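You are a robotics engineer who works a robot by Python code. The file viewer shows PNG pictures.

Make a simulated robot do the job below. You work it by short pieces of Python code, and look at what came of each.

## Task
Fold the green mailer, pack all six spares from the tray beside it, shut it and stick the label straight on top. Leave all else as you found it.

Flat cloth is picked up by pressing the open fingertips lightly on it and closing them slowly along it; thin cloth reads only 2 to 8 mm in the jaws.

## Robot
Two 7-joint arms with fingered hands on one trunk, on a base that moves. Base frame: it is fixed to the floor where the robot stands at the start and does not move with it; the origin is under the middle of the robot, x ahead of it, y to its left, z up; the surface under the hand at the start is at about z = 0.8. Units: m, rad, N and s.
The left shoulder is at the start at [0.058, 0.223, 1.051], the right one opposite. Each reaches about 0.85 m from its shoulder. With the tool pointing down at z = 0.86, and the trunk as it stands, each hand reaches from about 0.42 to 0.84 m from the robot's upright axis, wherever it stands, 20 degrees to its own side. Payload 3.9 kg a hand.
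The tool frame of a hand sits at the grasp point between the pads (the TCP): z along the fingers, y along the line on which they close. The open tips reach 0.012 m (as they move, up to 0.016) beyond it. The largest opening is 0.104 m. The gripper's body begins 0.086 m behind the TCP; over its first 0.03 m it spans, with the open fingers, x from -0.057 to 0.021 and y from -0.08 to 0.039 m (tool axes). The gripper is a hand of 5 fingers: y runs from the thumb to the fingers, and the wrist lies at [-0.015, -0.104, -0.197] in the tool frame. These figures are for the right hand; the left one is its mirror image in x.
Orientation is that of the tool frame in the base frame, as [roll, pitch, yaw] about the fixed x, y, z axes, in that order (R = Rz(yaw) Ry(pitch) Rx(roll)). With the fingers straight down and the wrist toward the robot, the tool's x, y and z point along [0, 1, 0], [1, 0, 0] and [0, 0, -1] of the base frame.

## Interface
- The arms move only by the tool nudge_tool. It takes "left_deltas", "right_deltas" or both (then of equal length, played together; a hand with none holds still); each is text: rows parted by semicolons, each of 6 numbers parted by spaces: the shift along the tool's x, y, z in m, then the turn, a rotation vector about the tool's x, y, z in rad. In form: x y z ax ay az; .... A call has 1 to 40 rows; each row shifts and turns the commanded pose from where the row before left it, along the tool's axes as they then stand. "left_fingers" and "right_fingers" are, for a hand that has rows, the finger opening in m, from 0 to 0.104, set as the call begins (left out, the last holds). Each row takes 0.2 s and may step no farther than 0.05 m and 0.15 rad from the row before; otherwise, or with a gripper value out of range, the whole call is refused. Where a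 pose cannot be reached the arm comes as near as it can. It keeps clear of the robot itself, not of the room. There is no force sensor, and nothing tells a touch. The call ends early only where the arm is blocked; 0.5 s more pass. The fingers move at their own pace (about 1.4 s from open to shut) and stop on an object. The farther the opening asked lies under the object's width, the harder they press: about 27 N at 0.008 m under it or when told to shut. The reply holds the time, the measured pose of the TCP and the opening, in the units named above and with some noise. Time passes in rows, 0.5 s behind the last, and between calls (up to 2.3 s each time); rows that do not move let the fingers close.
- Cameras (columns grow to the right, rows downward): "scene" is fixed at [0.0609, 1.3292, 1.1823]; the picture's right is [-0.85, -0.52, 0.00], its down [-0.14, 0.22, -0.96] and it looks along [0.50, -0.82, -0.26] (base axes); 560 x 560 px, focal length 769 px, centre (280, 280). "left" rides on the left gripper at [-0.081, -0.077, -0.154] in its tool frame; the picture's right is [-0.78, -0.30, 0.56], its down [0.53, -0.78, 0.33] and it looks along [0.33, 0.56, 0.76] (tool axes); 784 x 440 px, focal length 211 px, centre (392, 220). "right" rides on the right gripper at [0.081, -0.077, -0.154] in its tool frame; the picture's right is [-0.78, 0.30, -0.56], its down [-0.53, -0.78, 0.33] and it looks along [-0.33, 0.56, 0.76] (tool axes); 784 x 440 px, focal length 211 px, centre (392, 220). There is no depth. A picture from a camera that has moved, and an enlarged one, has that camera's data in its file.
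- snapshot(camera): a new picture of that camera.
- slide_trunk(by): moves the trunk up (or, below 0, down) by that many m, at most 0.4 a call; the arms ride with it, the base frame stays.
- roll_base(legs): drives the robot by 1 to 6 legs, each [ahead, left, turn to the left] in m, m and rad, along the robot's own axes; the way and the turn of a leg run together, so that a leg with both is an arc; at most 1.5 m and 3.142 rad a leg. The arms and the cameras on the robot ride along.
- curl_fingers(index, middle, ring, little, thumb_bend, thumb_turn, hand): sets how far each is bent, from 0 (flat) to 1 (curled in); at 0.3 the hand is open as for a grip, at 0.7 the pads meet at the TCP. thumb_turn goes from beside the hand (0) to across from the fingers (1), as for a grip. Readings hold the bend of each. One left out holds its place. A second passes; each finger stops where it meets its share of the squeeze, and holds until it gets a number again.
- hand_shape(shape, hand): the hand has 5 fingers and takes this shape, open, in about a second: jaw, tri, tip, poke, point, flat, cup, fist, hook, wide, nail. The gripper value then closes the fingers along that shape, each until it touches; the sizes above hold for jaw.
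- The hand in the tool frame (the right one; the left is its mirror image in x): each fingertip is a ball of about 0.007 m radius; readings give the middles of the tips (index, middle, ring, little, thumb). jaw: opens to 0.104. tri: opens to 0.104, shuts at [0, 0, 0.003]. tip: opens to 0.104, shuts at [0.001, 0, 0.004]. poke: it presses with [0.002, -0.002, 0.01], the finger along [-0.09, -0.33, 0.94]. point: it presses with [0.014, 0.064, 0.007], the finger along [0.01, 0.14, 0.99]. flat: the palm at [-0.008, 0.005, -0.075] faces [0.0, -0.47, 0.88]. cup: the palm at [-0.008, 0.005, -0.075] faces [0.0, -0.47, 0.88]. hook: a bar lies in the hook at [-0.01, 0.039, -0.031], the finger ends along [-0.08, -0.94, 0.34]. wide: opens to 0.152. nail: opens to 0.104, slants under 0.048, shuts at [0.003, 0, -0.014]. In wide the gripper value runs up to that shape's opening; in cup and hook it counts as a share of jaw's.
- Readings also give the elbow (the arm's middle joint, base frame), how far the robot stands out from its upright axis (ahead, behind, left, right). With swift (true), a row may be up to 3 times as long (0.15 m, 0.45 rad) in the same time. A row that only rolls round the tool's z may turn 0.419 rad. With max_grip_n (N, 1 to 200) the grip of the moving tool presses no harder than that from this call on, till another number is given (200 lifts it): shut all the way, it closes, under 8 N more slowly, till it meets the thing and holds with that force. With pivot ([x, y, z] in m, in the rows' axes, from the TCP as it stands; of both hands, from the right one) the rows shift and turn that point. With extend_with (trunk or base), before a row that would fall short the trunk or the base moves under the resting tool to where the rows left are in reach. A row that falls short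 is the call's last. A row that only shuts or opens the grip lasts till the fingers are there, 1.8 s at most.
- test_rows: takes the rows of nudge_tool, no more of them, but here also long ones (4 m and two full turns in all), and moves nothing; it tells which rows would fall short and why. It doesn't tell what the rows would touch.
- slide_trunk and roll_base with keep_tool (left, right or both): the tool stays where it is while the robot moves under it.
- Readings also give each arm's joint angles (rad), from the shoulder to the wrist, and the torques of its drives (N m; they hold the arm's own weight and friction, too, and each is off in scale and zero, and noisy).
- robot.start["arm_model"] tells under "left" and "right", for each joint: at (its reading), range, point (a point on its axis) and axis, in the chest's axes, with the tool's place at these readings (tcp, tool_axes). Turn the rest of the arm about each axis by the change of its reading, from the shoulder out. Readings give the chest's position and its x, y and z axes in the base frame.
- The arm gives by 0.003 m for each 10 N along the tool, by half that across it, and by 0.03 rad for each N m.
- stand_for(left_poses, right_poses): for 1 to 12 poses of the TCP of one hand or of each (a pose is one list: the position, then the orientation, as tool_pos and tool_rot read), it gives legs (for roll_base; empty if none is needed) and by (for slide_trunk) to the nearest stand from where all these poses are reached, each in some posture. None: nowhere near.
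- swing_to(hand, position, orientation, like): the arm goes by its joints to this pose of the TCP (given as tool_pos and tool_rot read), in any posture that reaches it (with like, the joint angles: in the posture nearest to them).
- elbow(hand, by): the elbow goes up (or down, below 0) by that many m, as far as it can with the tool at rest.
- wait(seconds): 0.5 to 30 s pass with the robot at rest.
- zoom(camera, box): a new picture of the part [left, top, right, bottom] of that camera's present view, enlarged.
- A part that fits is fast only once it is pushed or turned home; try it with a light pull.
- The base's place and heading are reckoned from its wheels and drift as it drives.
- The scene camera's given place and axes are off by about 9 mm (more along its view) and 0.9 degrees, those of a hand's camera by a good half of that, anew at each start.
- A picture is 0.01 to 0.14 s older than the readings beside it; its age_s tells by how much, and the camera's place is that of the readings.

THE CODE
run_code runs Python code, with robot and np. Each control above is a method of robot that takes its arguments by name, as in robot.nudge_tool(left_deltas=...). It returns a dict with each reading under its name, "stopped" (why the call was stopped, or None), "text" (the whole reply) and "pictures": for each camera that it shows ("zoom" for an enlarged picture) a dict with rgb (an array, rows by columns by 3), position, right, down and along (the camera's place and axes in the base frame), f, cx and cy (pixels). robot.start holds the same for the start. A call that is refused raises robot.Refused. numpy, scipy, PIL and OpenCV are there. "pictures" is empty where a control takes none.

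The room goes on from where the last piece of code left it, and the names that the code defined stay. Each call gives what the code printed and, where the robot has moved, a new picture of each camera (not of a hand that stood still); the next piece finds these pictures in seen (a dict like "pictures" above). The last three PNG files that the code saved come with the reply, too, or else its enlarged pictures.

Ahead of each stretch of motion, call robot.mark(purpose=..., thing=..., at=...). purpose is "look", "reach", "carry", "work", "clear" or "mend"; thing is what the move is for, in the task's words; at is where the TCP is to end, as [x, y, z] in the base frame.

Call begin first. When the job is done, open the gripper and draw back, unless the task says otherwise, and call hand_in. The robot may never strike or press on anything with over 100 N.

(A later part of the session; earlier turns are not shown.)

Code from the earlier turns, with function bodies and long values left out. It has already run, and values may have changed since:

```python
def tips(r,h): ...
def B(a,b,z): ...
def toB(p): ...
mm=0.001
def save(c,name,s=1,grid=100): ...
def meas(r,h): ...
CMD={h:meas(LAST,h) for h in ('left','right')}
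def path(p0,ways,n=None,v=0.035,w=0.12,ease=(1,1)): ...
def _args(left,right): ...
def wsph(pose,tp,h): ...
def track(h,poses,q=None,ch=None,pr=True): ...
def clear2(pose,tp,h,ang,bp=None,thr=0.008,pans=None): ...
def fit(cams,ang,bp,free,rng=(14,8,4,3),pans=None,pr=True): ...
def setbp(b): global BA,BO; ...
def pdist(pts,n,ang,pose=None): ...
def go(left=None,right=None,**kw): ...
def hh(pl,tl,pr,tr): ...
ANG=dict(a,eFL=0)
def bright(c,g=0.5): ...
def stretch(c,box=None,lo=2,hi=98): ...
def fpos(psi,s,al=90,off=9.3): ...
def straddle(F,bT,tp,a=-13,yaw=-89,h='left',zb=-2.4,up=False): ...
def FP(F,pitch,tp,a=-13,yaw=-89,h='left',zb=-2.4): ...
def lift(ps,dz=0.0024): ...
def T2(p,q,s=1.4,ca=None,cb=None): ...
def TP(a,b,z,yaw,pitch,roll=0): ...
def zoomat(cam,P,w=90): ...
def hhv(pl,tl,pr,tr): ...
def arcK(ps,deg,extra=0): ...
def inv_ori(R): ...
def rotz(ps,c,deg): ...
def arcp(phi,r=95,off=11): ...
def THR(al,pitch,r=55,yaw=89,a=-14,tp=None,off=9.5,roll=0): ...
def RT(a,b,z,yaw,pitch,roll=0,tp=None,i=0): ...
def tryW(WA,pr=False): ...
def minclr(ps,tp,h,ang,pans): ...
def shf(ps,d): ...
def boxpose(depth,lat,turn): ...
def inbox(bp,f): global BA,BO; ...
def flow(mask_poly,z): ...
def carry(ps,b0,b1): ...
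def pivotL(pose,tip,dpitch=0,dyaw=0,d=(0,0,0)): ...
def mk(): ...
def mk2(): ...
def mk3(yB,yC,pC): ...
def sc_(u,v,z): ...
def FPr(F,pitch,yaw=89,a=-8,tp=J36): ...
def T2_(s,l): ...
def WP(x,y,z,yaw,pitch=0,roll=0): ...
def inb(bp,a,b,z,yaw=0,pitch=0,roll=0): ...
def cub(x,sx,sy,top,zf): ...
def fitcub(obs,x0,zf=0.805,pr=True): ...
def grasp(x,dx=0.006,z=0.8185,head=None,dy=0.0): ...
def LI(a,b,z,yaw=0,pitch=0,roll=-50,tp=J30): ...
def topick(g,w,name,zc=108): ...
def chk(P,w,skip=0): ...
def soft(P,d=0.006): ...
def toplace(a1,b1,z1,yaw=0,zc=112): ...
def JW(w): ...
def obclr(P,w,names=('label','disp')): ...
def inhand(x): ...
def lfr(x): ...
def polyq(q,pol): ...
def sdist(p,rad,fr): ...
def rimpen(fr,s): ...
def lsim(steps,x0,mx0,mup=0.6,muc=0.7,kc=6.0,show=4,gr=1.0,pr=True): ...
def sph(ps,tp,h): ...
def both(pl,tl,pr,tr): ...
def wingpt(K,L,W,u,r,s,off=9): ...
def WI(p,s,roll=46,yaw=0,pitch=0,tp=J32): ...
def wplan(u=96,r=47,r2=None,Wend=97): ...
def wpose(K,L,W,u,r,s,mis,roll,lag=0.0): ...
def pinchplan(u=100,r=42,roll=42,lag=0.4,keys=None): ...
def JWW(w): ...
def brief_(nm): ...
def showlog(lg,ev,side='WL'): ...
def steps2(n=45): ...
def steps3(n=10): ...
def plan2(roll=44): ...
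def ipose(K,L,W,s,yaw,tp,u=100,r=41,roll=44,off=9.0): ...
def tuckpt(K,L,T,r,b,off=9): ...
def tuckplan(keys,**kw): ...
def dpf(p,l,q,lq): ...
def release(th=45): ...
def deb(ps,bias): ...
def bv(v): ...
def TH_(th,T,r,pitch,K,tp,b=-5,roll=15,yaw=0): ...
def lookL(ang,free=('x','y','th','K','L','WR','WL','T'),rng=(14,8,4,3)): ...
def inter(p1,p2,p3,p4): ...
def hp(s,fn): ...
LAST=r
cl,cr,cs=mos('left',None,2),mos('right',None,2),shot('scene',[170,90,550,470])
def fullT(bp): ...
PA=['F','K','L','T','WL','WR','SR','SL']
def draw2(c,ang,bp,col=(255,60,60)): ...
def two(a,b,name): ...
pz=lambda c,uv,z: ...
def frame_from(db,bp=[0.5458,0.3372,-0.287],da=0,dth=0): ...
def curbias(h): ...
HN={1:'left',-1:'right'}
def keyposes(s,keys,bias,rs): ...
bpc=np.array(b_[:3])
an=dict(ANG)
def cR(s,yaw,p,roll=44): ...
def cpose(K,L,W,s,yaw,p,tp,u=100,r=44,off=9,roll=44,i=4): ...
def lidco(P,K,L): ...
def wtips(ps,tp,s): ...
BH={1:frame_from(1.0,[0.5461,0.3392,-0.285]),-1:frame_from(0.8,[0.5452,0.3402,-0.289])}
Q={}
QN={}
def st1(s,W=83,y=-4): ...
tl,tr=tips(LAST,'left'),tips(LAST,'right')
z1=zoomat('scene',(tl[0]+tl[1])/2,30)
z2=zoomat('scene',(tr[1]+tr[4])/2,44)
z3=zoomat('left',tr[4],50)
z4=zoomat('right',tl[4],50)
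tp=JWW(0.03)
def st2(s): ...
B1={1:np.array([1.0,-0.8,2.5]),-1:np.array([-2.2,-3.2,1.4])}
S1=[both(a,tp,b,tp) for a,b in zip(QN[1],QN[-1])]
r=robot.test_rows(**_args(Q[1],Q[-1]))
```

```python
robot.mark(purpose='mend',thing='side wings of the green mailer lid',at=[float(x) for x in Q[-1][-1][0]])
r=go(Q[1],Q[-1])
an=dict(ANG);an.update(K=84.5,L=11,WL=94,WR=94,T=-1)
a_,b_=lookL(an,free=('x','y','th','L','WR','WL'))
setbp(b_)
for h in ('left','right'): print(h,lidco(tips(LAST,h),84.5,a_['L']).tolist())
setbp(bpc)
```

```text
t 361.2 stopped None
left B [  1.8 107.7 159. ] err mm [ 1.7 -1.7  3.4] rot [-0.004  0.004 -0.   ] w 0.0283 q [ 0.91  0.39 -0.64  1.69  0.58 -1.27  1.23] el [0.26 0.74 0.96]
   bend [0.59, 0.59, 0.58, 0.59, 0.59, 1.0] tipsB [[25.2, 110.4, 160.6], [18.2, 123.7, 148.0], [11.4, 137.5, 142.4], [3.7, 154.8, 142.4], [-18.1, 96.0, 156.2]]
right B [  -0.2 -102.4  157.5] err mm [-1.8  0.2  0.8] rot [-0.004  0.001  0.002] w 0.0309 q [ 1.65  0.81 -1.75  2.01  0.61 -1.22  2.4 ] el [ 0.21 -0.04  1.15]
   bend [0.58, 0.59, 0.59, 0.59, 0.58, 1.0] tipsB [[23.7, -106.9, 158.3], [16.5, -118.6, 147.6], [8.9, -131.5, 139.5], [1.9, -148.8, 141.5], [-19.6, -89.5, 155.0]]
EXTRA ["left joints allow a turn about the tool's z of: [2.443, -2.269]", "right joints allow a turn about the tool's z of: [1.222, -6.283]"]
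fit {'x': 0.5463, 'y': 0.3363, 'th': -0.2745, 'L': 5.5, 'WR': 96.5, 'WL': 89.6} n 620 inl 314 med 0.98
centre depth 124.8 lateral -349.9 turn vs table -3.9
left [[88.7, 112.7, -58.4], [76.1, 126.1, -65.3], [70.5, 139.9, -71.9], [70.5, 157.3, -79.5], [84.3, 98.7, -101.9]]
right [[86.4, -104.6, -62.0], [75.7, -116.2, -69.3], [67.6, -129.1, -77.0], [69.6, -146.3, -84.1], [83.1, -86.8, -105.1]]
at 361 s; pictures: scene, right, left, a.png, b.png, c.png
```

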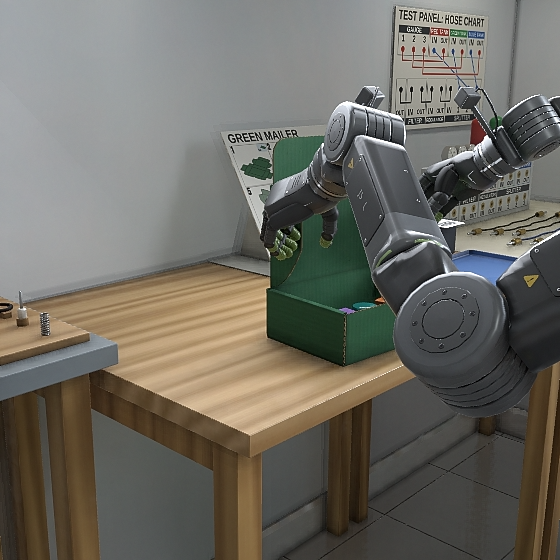

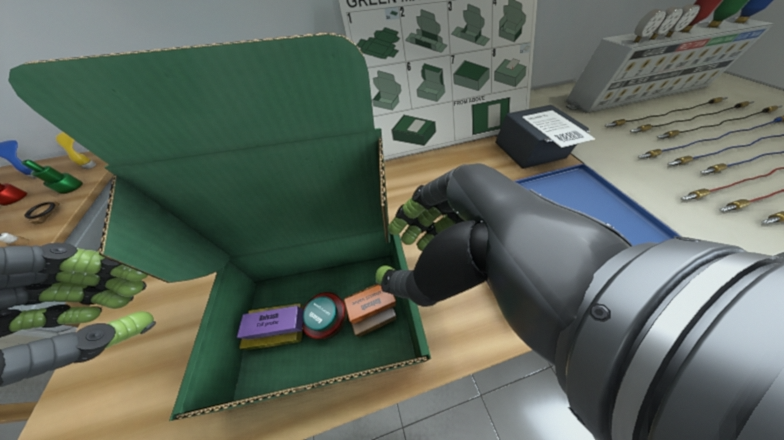

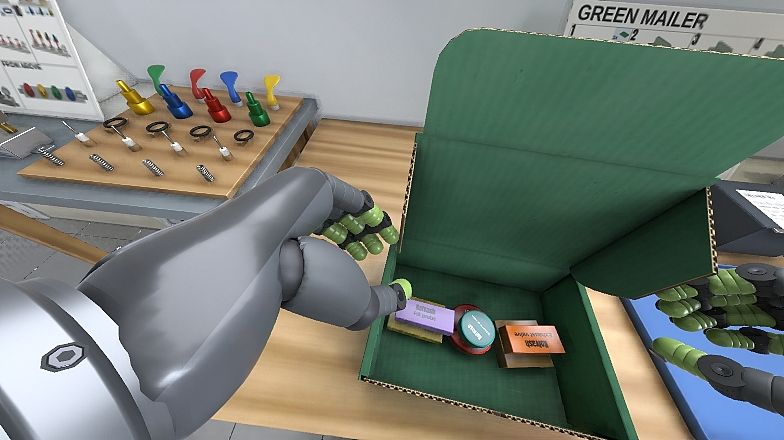

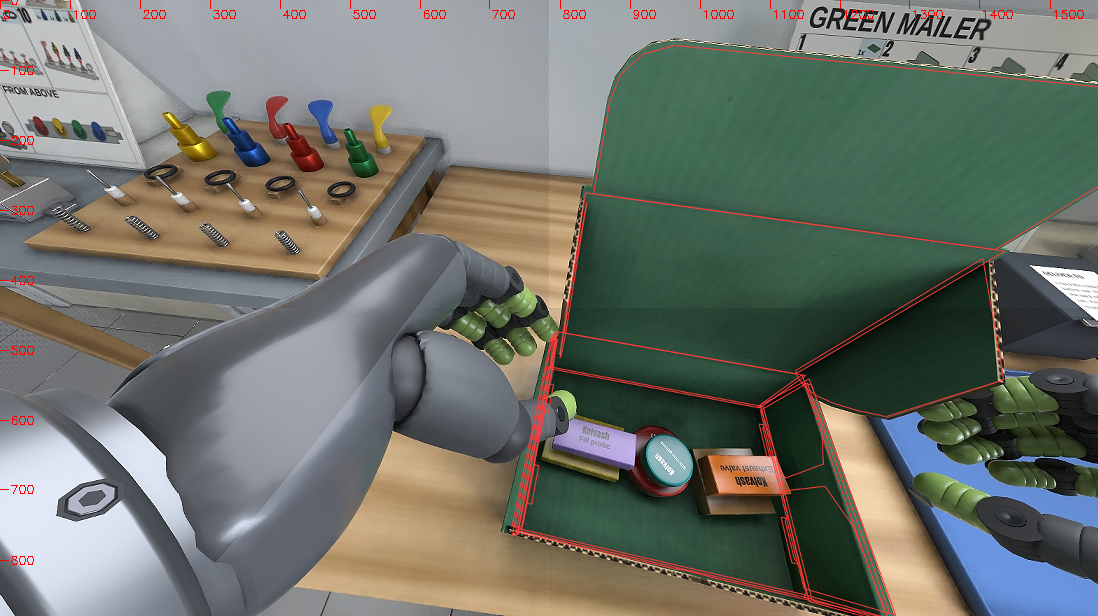

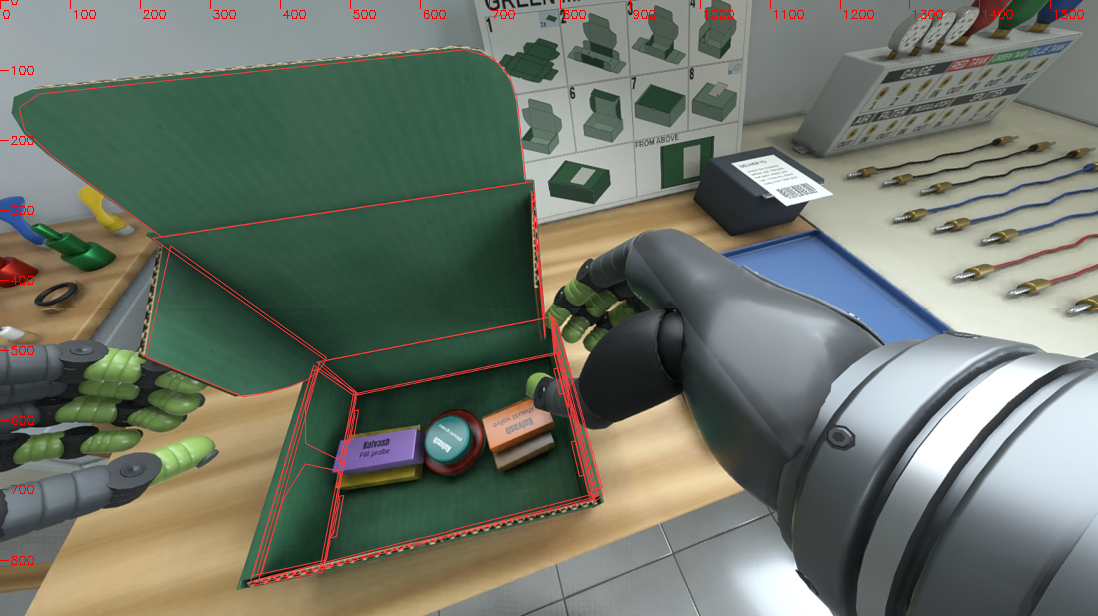

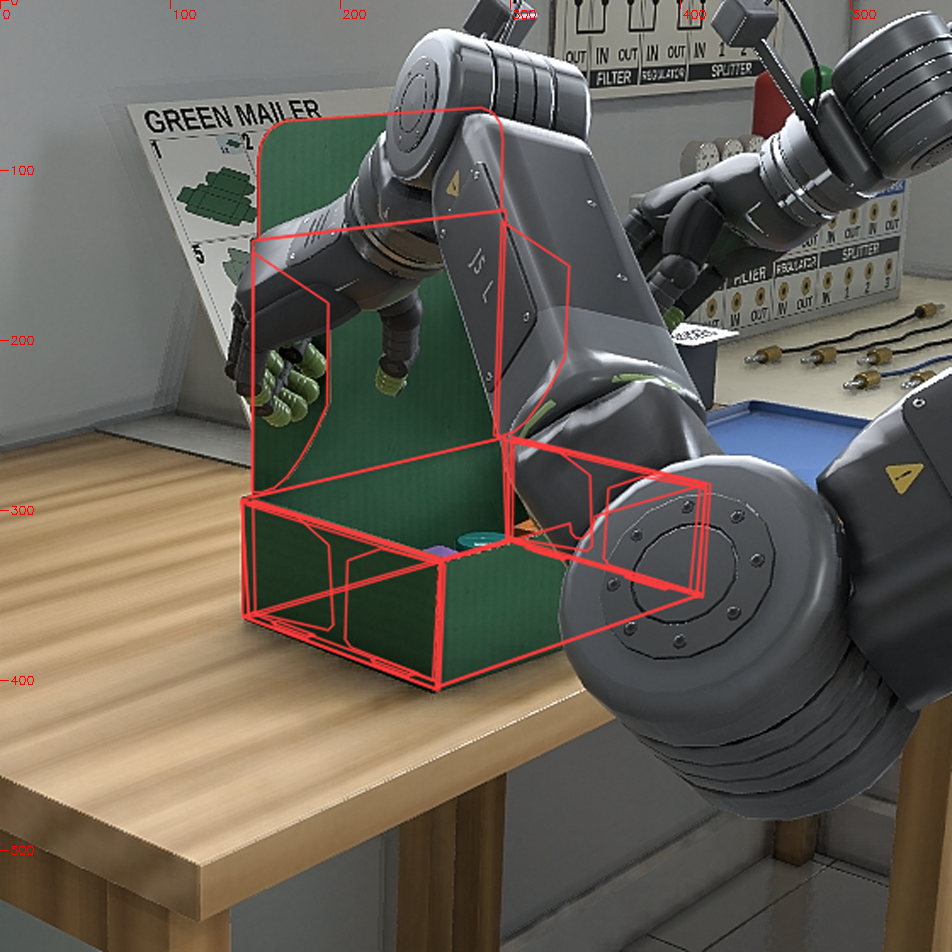

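```python
an=dict(ANG);an.update(K=84.5,L=6,WL=90,WR=96,T=-1)
res={}
for cams,nm in (([cl],'L'),([cr],'R'),([cs],'S')):
    print(nm);res[nm]=fit(cams,an,bpc,['x','y','th','L','WR','WL'],rng=(8,4,3),pans=PA)
def ppose(K,L,W,s,yaw,p=0,u=98,r=46,roll=44):
    return (B(*(wingpt(K,L,W,u,r,s,0)*mm)),cR(s,yaw,p,roll))
JP=JWW(0.007)
for yaw,roll,p in ((55,44,0),(62,44,0),(58,44,12),(58,52,0),(58,36,0)):
    print('yaw',yaw,'roll',roll,'p',p)
    for (K,L,pp_) in ((84.3,6.2,0),(85,28,p/2),(86.5,49,p)):
        ps=ppose(K,L,94,1,yaw,pp_,roll=roll);pr_=ppose(K,L,94,-1,yaw,pp_,roll=roll)
        an.update(K=K,L=L,WL=94,WR=94)
        p_,rad,l=wsph(ps,JP,'left');d=pdist(p_,'WL',an,bpc)[0]-rad
        print('   ',K,L,lidco(wtips(ps,JP,1),K,L)[[0,1,4]].tolist(),clear2(ps,JP,'left',an,bp=bpc,thr=0.02),hh(ps,JP,pr_,JP),{str(n):round(d[l==n].min()*1000,1) for n in set(l) if d[l==n].min()<0.006})
```

```text
L
fit {'x': 0.5465, 'y': 0.3365, 'th': -0.2796, 'L': 4.3, 'WR': 93.9, 'WL': 90.0} n 229 inl 139 med 0.55
R
fit {'x': 0.5478, 'y': 0.3422, 'th': -0.2785, 'L': 4.1, 'WR': 96.0, 'WL': 91.1} n 197 inl 142 med 0.52
S
fit {'x': 0.5484, 'y': 0.331, 'th': -0.2834, 'L': 5.5, 'WR': 96.0, 'WL': 91.7} n 207 inl 120 med 0.77
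yaw 55 roll 44 p 0
    84.3 6.2 [[99.2, 108.3, -34.1], [87.4, 115.3, -44.2], [96.0, 93.2, -50.8]] ['WL:index3- -5.6'] camera-camera 74 {'middle3': np.float64(2.1), 'index3': np.float64(-5.6), 'thumb2': np.float64(0.8), 'thumb3': np.float64(-0.1)}
    85 28 [[94.6, 108.3, -34.6], [87.6, 115.3, -48.4], [98.0, 93.2, -51.2]] ['WL:index3- -5.6'] camera-camera 74 {'middle3': np.float64(2.4), 'index3': np.float64(-5.6), 'thumb2': np.float64(-1.9), 'thumb3': np.float64(-0.2)}
    86.5 49 [[90.6, 108.3, -36.7], [89.3, 115.3, -52.1], [100.0, 93.2, -50.8]] ['eFL:ring3- 14.6', 'WL:index3- -5.5', 'SL:ring3- 9.6', 'RL:ring3- 8.6', 'IL:ring3+ 11.7'] camera-camera 74 {'middle3': np.float64(2.6), 'index3': np.float64(-5.5), 'thumb2': np.float64(-1.2), 'thumb3': np.float64(0.4)}
yaw 62 roll 44 p 0
    84.3 6.2 [[99.2, 109.7, -34.8], [87.5, 115.5, -45.6], [96.0, 92.7, -49.5]] ['WL:index3- -4.2'] wrist-wrist 45 {'middle3': np.float64(2.3), 'index3': np.float64(-4.2), 'thumb2': np.float64(2.4), 'thumb3': np.float64(1.3)}
    85 28 [[94.9, 109.7, -35.1], [88.2, 115.5, -49.7], [97.5, 92.7, -50.0]] ['WL:index3- -4.2'] wrist-wrist 45 {'middle3': np.float64(2.6), 'index3': np.float64(-4.2), 'thumb2': np.float64(1.0), 'thumb3': np.float64(1.3)}
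    86.5 49 [[91.0, 109.7, -37.1], [90.3, 115.5, -53.1], [99.1, 92.7, -49.9]] ['eFL:ring3- 14.1', 'WL:index3- -4.0', 'SL:ring3- 9.3', 'RL:ring3- 8.1', 'IL:ring3+ 11.0'] wrist-wrist 45 {'middle3': np.float64(2.8), 'index3': np.float64(-4.0), 'thumb2': np.float64(1.7), 'thumb3': np.float64(1.3)}
yaw 58 roll 44 p 12
    84.3 6.2 [[99.2, 108.9, -34.4], [87.5, 115.4, -44.8], [96.0, 93.0, -50.2]] ['WL:index3- -5.0'] camera-camera 64 {'middle3': np.float64(2.2), 'index3': np.float64(-5.0), 'thumb2': np.float64(1.4), 'thumb3': np.float64(0.7)}
    85 28 [[95.9, 108.9, -34.5], [87.6, 115.4, -47.8], [97.3, 93.0, -50.6]] ['WL:index3- -5.0'] camera-camera 64 {'middle3': np.float64(2.4), 'index3': np.float64(-5.0), 'thumb2': np.float64(-0.2), 'thumb3': np.float64(0.8)}
    86.5 49 [[92.8, 108.9, -35.6], [88.6, 115.4, -50.7], [98.7, 93.0, -50.6]] ['eFL:ring3- 13.1', 'WL:index3- -4.9', 'SL:ring3- 7.7', 'RL:ring3- 6.7', 'IL:ring3+ 10.0'] camera-camera 64 {'middle3': np.float64(2.6), 'index3': np.float64(-4.9), 'thumb2': np.float64(-0.4), 'thumb3': np.float64(1.0)}
yaw 58 roll 52 p 0
    84.3 6.2 [[100.2, 109.0, -34.6], [86.8, 114.6, -43.5], [96.3, 92.9, -50.0]] ['WL:index3- -4.9'] wrist-wrist 89 {'middle3': np.float64(1.3), 'index3': np.float64(-4.9), 'thumb2': np.float64(1.5), 'thumb3': np.float64(0.2)}
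    85 28 [[95.7, 109.0, -34.6], [86.8, 114.6, -48.0], [98.0, 92.9, -50.4]] ['WL:index3- -4.9'] wrist-wrist 89 {'middle3': np.float64(1.6), 'index3': np.float64(-4.9), 'thumb2': np.float64(-1.1), 'thumb3': np.float64(0.2)}
    86.5 49 [[91.6, 109.0, -36.3], [88.4, 114.6, -52.1], [99.7, 92.9, -50.0]] ['eFL:ring3- 11.7', 'WL:index3- -4.8', 'SL:ring3- 6.7', 'RL:ring3- 5.5', 'IL:ring3+ 8.5'] wrist-wrist 89 {'middle3': np.float64(1.9), 'index3': np.float64(-4.8), 'thumb2': np.float64(-1.1), 'thumb3': np.float64(0.6)}
yaw 58 roll 36 p 0
    84.3 6.2 [[98.2, 108.8, -34.3], [88.3, 116.1, -46.0], [95.7, 93.2, -50.5]] ['WL:index3- -5.1'] camera-camera 37 {'middle3': np.float64(3.0), 'index3': np.float64(-5.1), 'thumb2': np.float64(1.6), 'thumb3': np.float64(0.8)}
    85 28 [[93.8, 108.8, -35.1], [89.1, 116.1, -49.7], [97.7, 93.2, -51.0]] ['WL:index3- -5.0'] camera-camera 37 {'middle3': np.float64(3.3), 'index3': np.float64(-5.0), 'thumb2': np.float64(0.6), 'thumb3': np.float64(0.8), 'index2': np.float64(5.9)}
    86.5 49 [[90.0, 108.8, -37.5], [91.2, 116.1, -52.8], [99.6, 93.2, -50.8]] ['T:palm+ 13.1', 'eFL:ring3- 17.5', 'WL:index3- -4.9', 'SL:ring3- 12.6', 'RL:ring3- 11.5', 'IL:ring3+ 14.6'] camera-camera 37 {'middle3': np.float64(3.5), 'index3': np.float64(-4.9), 'thumb2': np.float64(1.3), 'thumb3': np.float64(0.8), 'index2': np.float64(5.8)}
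at 361 s; pictures: none, as the robot has not moved
```

```python
tl,tr=tips(LAST,'left'),tips(LAST,'right')
z1=zoomat('left',tl[0],70);z2=zoomat('right',tr[0],70);two(z1,z2,'a.png')
z3=zoomat('left',tr[0],110);z4=zoomat('right',tl[0],110);two(z3,z4,'b.png')
z5=zoomat('scene',tl[0],50);save(bright(z5),'c.png',1.4)
```

```text
at 361 s; pictures: a.png, b.png, c.png
```

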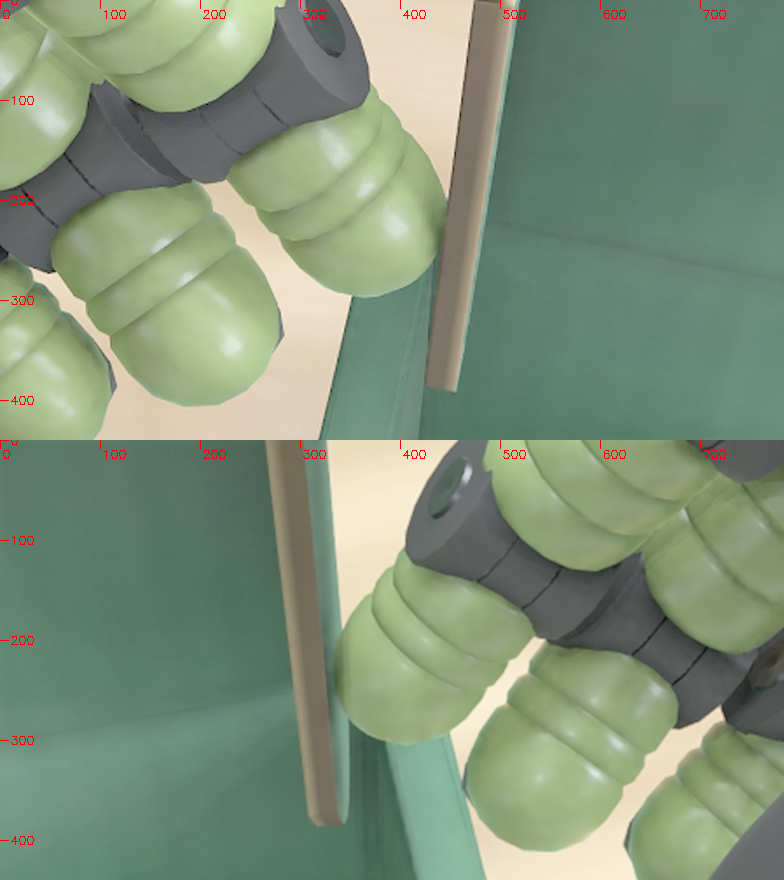

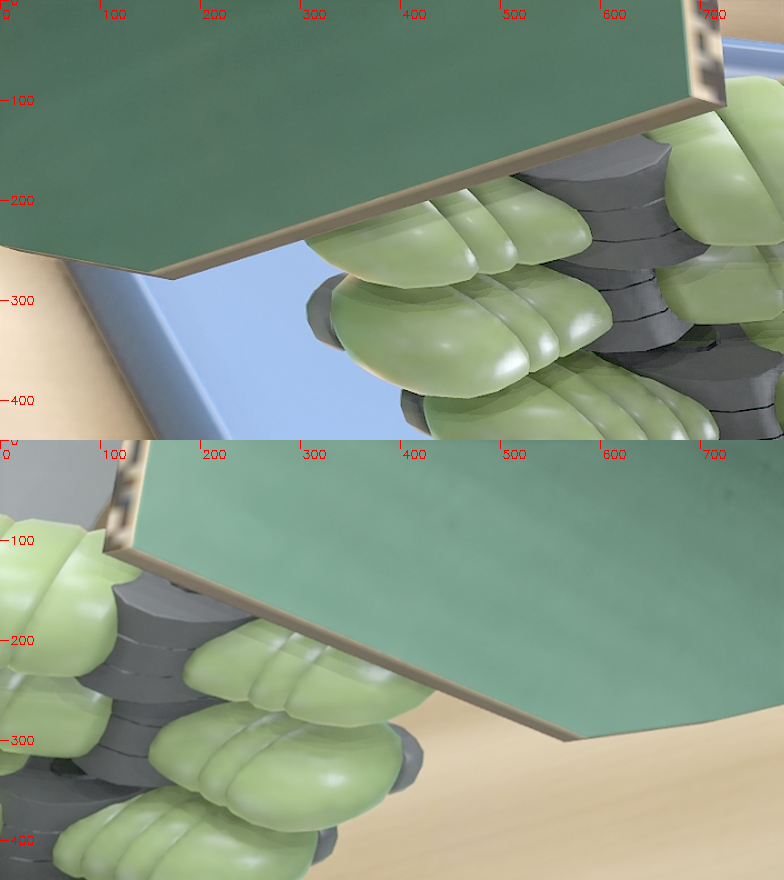

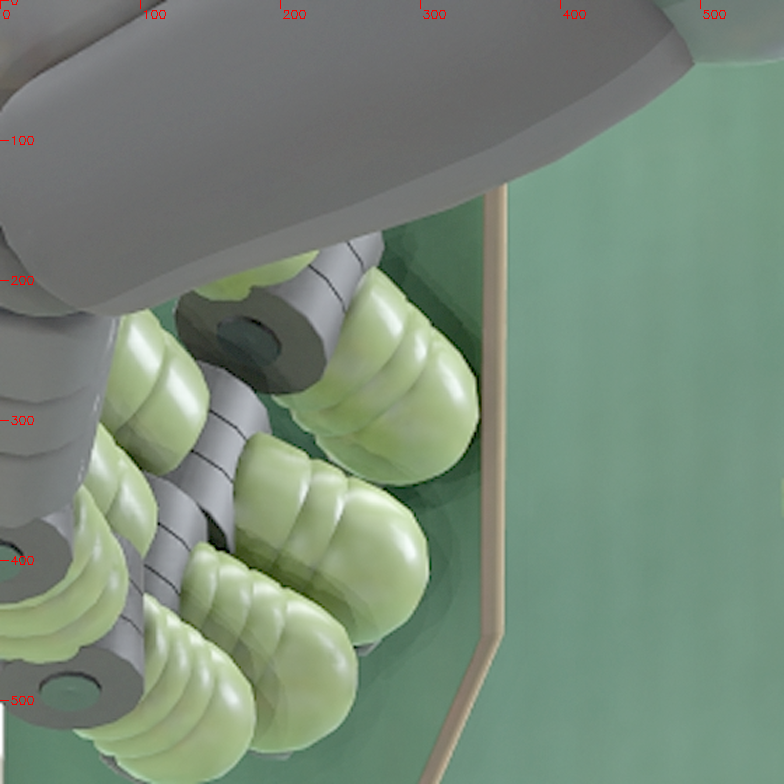

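```python
tp=JWW(0.03)
BH={1:frame_from(-2.8,[0.5465,0.3392,-0.282]),-1:frame_from(1.0,[0.5470,0.3392,-0.282])}
def st3(s):
    return [cpose(84.5,4.5,89,s,31,0,tp,u=90,r=54,off=8.0,i=0,roll=39),cpose(84.5,4,88,s,43,0,tp,u=95,r=42,off=8.0,i=0,roll=43),
            cpose(84.5,4,92,s,58,0,tp,u=99,r=36,off=8.0,i=0,roll=47)]
B1={1:np.array([1.3,-0.5,3.4]),-1:np.array([-1.0,-2.5,1.8])}
for s in (1,-1):
    setbp(BH[s]);kp=[deb(q,B1[s]) for q in st3(s)];setbp(bpc)
    Q[s]=path(CMD[HN[s]],kp,n=7)
an.update(K=84.5,L=4,WL=92,WR=92)
print(clear2(st3(1)[-1],tp,'left',an,bp=bpc,thr=0.02),hh(Q[1][-1],tp,Q[-1][-1],tp))
# whole descent for the reach test
DS={s:[ppose(K,L,94,s,58,p,roll=47) for K,L,p in ((84.3,4,0),(84.6,18,2),(85.3,34,4),(86.5,49,6))] for s in (1,-1)}
TL=Q[1]+path(Q[1][-1],DS[1],n=10);TR=Q[-1]+path(Q[-1][-1],DS[-1],n=10)
r=robot.test_rows(**_args(TL,TR));print(r['text'][:400])
track('left',Q[1]);track('right',Q[-1]);track('left',TL);track('right',TR)
print([np.round(toB(q[0])*1000,1).tolist() for q in Q[1]]);print([np.round(toB(q[0])*1000,1).tolist() for q in Q[-1]])
```

```text
['WL:index3- -1.3'] camera-camera 58
every row is in reach
left fingertips at the last pose, as now bent (base frame): [[0.576, 0.452, 0.915], [0.568, 0.461, 0.9], [0.561, 0.472, 0.89], [0.55, 0.486, 0.886], [0.539, 0.426, 0.907]]
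right fingertips at the last pose, as now bent (base frame): [[0.506, 0.224, 0.912], [0.496, 0.222, 0.899], [0.483, 0.218, 0.888], [0.466, 0.211, 0.884], [0.49, 0.267, 0.906]]
left ik err 0.0000 margin 0.58 q [ 0.88  0.2  -0.7   1.67  0.03 -1.42  1.8 ] elbow [0.26 0.67 0.94] wrist [0.42 0.47 1.09]
right ik err 0.0000 margin 0.21 q [ 1.13  0.48 -1.13  1.84  0.15 -1.8   2.44] elbow [0.24 0.04 1.01] wrist [0.38 0.3  1.09]
left ik err 0.0000 margin 0.58 q [ 0.55  0.23 -0.62  1.87 -0.19 -1.26  1.79] elbow [0.18 0.69 0.87] wrist [0.36 0.49 1.01]
right ik err 0.0000 margin 0.19 q [ 0.41  0.12 -0.57  2.   -0.61 -1.57  1.93] elbow [0.1  0.15 0.85] wrist [0.31 0.31 1.01]
[[6.8, 108.9, 158.0], [14.4, 107.6, 160.5], [20.7, 105.8, 162.4], [25.2, 103.3, 164.0], [29.0, 100.5, 165.4], [31.0, 98.2, 166.2], [31.7, 97.0, 166.5]]
[[10.9, -106.9, 160.0], [18.3, -104.9, 162.4], [24.1, -103.3, 164.2], [28.8, -101.6, 165.7], [32.4, -98.7, 167.0], [34.3, -96.2, 167.8], [34.9, -95.0, 168.1]]
at 361 s; pictures: scene
```

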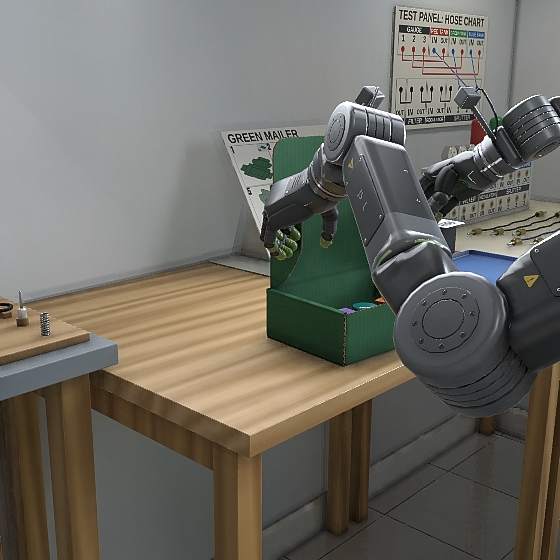

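```python
YP,RP_=55,48
def st3(s):
    return [cpose(84.5,4.5,89,s,31,0,tp,u=90,r=54,off=8.0,i=0,roll=39),cpose(84.5,4,88,s,42,0,tp,u=95,r=42,off=8.0,i=0,roll=43),
            cpose(84.5,4,90,s,YP,0,tp,u=99,r=35,off=8.0,i=0,roll=RP_)]
for s in (1,-1):
    setbp(BH[s]);kp=[deb(q,B1[s]) for q in st3(s)];setbp(bpc)
    Q[s]=path(CMD[HN[s]],kp,n=7)
robot.mark(purpose='mend',thing='side wings of the green mailer lid',at=[float(x) for x in Q[-1][-1][0]])
r=go(Q[1],Q[-1])
an=dict(ANG);an.update(K=84.5,L=4,WL=90,WR=90,T=-1)
a_,b_=lookL(an,free=('x','y','th','L','WR','WL'))
for cams,nm in (([cl],'L'),([cr],'R'),([cs],'S')):
    print(nm);res[nm]=fit(cams,a_,b_,['x','y','th','L','WR','WL'],rng=(8,4,3),pans=PA)
for h in ('left','right'): print(h,lidco(tips(LAST,h),84.5,a_['L']).tolist())
```

```text
t 363.2 stopped None
left B [ 31.4  97.5 168.1] err mm [-0.8 -1.7  1.7] rot [-0.007  0.001 -0.001] w 0.0289 q [ 0.87  0.21 -0.67  1.7   0.06 -1.4   1.74] el [0.26 0.68 0.93]
   bend [0.58, 0.59, 0.58, 0.59, 0.6, 1.0] tipsB [[48.9, 111.6, 170.4], [40.4, 118.1, 156.2], [29.1, 126.6, 147.9], [14.5, 138.2, 144.6], [19.5, 77.7, 165.5]]
right B [ 33.1 -97.7 168.4] err mm [-2.3 -0.6  0.4] rot [0.002 0.004 0.001] w 0.0303 q [ 1.56  0.6  -1.66  1.9   0.48 -1.62  2.81] el [0.25 0.01 1.13]
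   bend [0.58, 0.59, 0.59, 0.59, 0.58, 1.0] tipsB [[52.4, -112.6, 170.4], [42.4, -118.6, 157.5], [31.2, -125.8, 146.8], [17.3, -138.2, 145.5], [21.8, -77.4, 166.4]]
EXTRA ["left joints allow a turn about the tool's z of: [6.283, -1.92]", "right joints allow a turn about the tool's z of: [0.873, -2.094]"]
fit {'x': 0.5454, 'y': 0.3365, 'th': -0.2823, 'L': -7.7, 'WR': 95.4, 'WL': 87.9} n 713 inl 367 med 0.95
centre depth 123.9 lateral -349.9 turn vs table -4.3
L
fit {'x': 0.5454, 'y': 0.3417, 'th': -0.2988, 'L': -7.2, 'WR': -401.0, 'WL': 92.0} n 215 inl 123 med 0.87
R
fit {'x': 0.5507, 'y': 0.3397, 'th': -0.3043, 'L': -6.5, 'WR': 92.2, 'WL': 88.1} n 234 inl 135 med 0.79
S
fit {'x': 0.5446, 'y': 0.3375, 'th': -0.2918, 'L': -7.8, 'WR': 94.0, 'WL': 89.0} n 340 inl 211 med 0.63
left [[88.0, 111.6, -55.8], [72.3, 118.1, -60.9], [61.6, 126.6, -70.0], [55.1, 138.2, -83.4], [76.6, 77.7, -83.4]]
right [[88.9, -112.6, -52.4], [74.0, -118.6, -59.2], [61.1, -125.8, -67.6], [56.6, -138.2, -80.9], [78.0, -77.4, -81.3]]
at 363 s; pictures: scene, right, left, a.png, b.png, c.png
```

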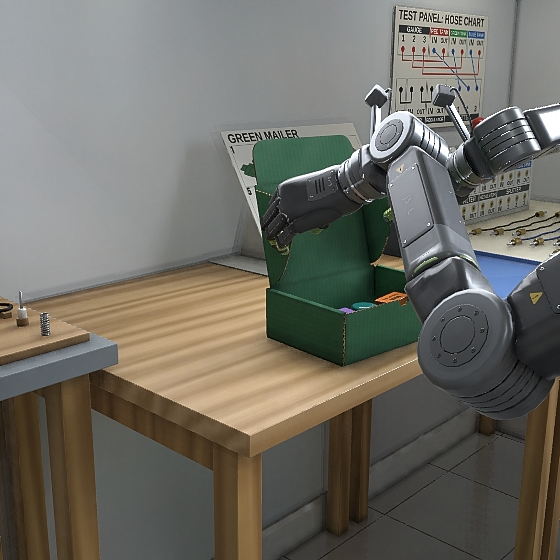

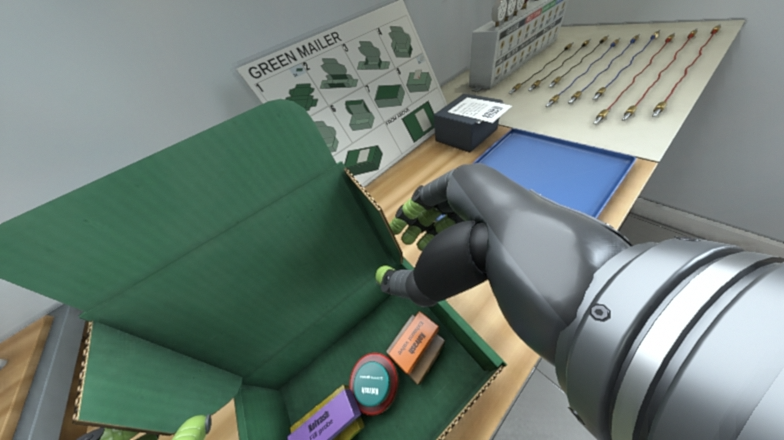

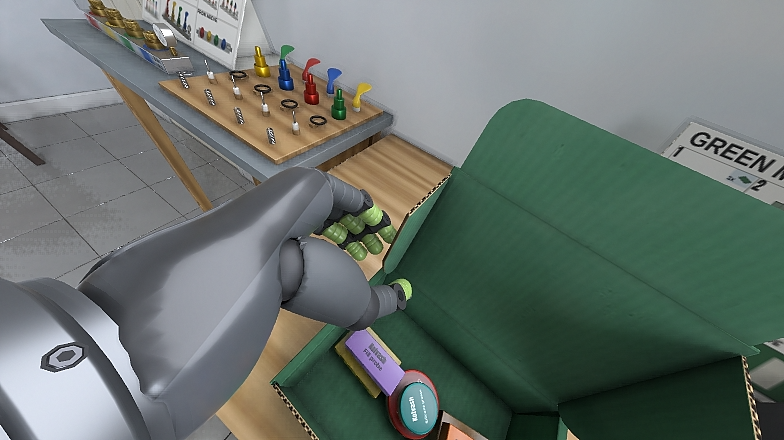

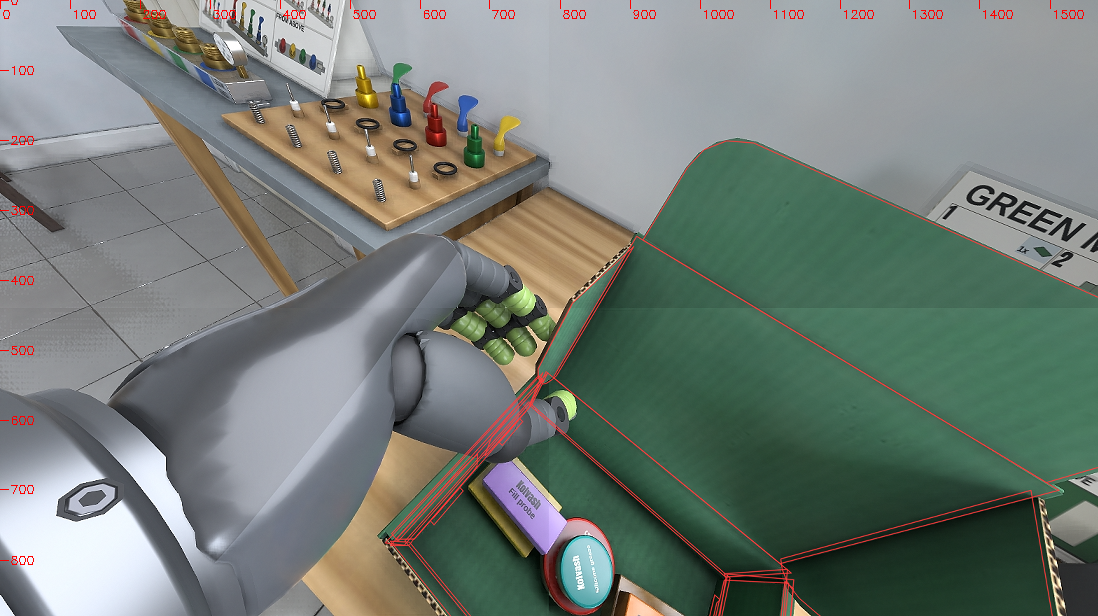

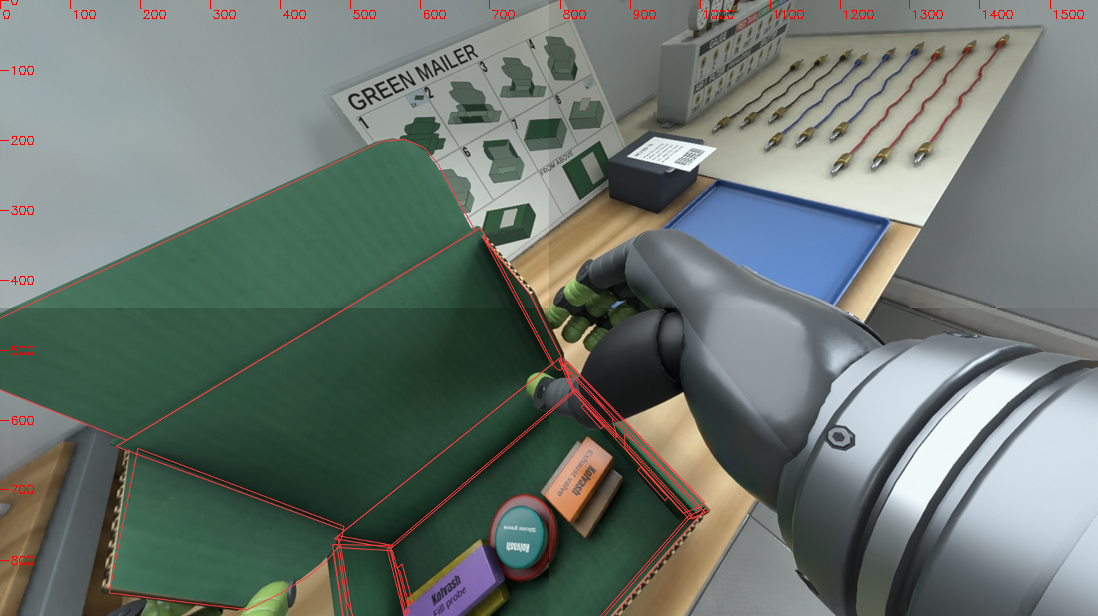

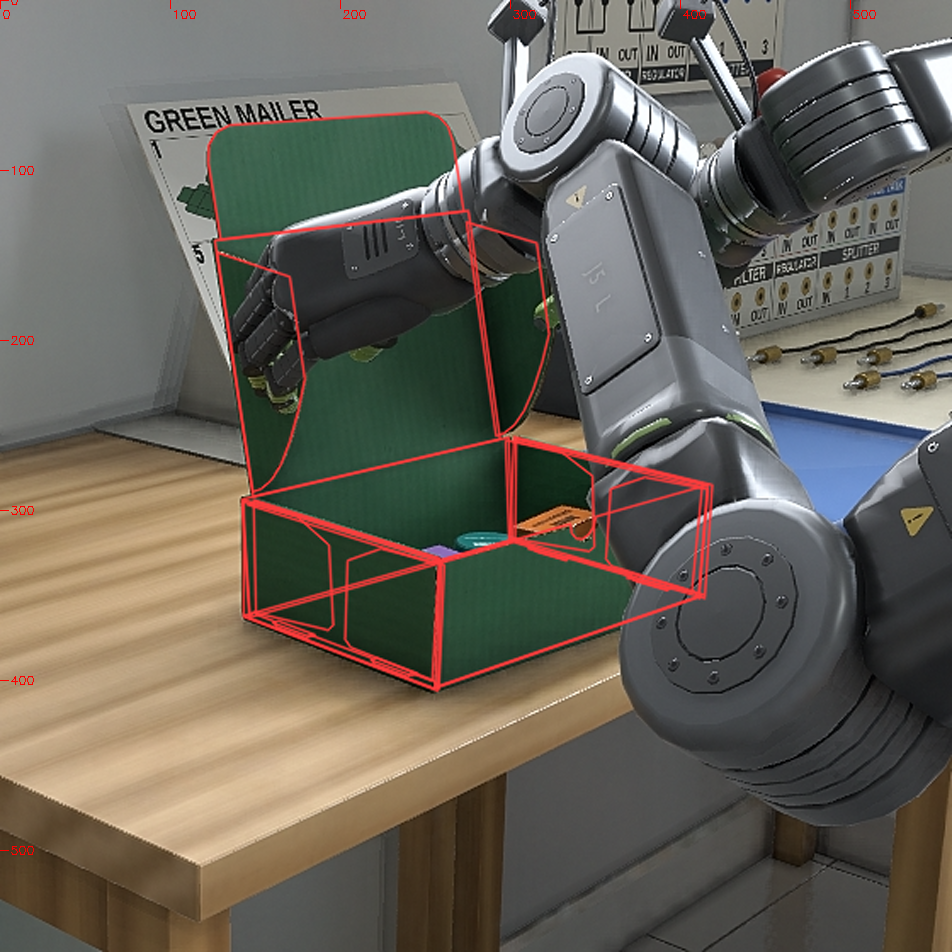

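```python
BH={1:frame_from(-1.5,[0.5460,0.3392,-0.285]),-1:frame_from(-1.5,[0.5475,0.3392,-0.288])}
def st4(s):
    return [cpose(84.5,-7.5,81,s,YP,0,tp,u=89,r=52,off=7.6,i=0,roll=RP_),cpose(84.5,-6.5,76,s,YP,0,tp,u=92,r=46,off=7.6,i=0,roll=RP_),
            cpose(84.5,-5.5,76,s,YP,0,tp,u=97,r=38,off=7.6,i=0,roll=RP_)]
B1={1:np.array([-0.8,-1.7,1.7]),-1:np.array([-2.3,-0.6,0.4])}
for s in (1,-1):
    setbp(BH[s]);kp=[deb(q,B1[s]) for q in st4(s)];setbp(bpc)
    Q[s]=path(CMD[HN[s]],kp,n=4,ease=(0,1))
    print([np.round(toB(q[0])*1000,1).tolist() for q in Q[s]])
robot.mark(purpose='mend',thing='side wings of the green mailer lid',at=[float(x) for x in Q[-1][-1][0]])
r=go(Q[1],Q[-1])
an=dict(ANG);an.update(K=84.5,L=-6,WL=76,WR=78,T=-1)
a_,b_=lookL(an,free=('x','y','th','L','WR','WL'))
for cams,nm in (([cl],'L'),([cr],'R'),([cs],'S')):
    print(nm);res[nm]=fit(cams,a_,b_,['x','y','th','L','WR','WL'],rng=(8,4,3),pans=PA)
for h in ('left','right'): print(h,lidco(tips(LAST,h),84.5,a_['L']).tolist())
```

```text
[[35.7, 107.3, 166.2], [42.5, 111.5, 166.8], [48.0, 111.5, 168.7], [50.6, 110.0, 170.1]]
[[38.6, -106.1, 167.5], [44.2, -112.0, 168.0], [50.1, -111.1, 169.9], [53.1, -110.2, 171.4]]
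t 365.0 stopped None
left B [ 52.8 109.  172.2] err mm [ 2.1 -1.   2.1] rot [-0.008  0.003 -0.002] w 0.028 q [ 0.91  0.21 -0.66  1.61  0.08 -1.34  1.73] el [0.26 0.68 0.94]
   bend [0.58, 0.59, 0.58, 0.59, 0.6, 1.0] tipsB [[70.3, 123.0, 174.4], [61.7, 129.6, 160.3], [50.4, 138.0, 152.0], [35.8, 149.7, 148.8], [40.8, 89.2, 169.6]]
right B [  48.9 -111.9  171.8] err mm [-4.1 -1.6  0.4] rot [-0.     0.003  0.003] w 0.0302 q [ 1.56  0.63 -1.65  1.86  0.48 -1.57  2.77] el [ 0.24 -0.    1.12]
   bend [0.58, 0.59, 0.59, 0.59, 0.58, 1.0] tipsB [[67.7, -126.3, 173.2], [58.0, -132.8, 160.9], [46.7, -140.0, 150.2], [32.7, -152.2, 149.0], [37.8, -91.4, 169.8]]
EXTRA ["left joints allow a turn about the tool's z of: [6.283, -2.269]", "right joints allow a turn about the tool's z of: [1.047, -2.094]"]
fit {'x': 0.5452, 'y': 0.3362, 'th': -0.2871, 'L': -3.3, 'WR': 74.0, 'WL': 65.4} n 584 inl 337 med 0.71
centre depth 123.7 lateral -350.2 turn vs table -4.6
L
fit {'x': 0.5469, 'y': 0.3428, 'th': -0.3134, 'L': -3.0, 'WR': 82.4, 'WL': 71.2} n 163 inl 118 med 0.48
R
fit {'x': 0.5465, 'y': 0.3357, 'th': -0.2845, 'L': -2.9, 'WR': 73.7, 'WL': 62.4} n 169 inl 114 med 0.46
S
fit {'x': 0.5443, 'y': 0.3374, 'th': -0.2951, 'L': -3.4, 'WR': 16.8, 'WL': 70.5} n 295 inl 182 med 0.59
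left [[99.4, 123.0, -28.4], [84.1, 129.6, -34.7], [74.2, 138.0, -44.6], [68.8, 149.7, -58.5], [90.1, 89.2, -56.8]]
right [[97.8, -126.3, -30.8], [84.1, -132.8, -38.5], [71.9, -140.0, -47.9], [68.5, -152.2, -61.6], [89.8, -91.4, -59.8]]
at 365 s; pictures: scene, right, left, a.png, b.png, c.png
```

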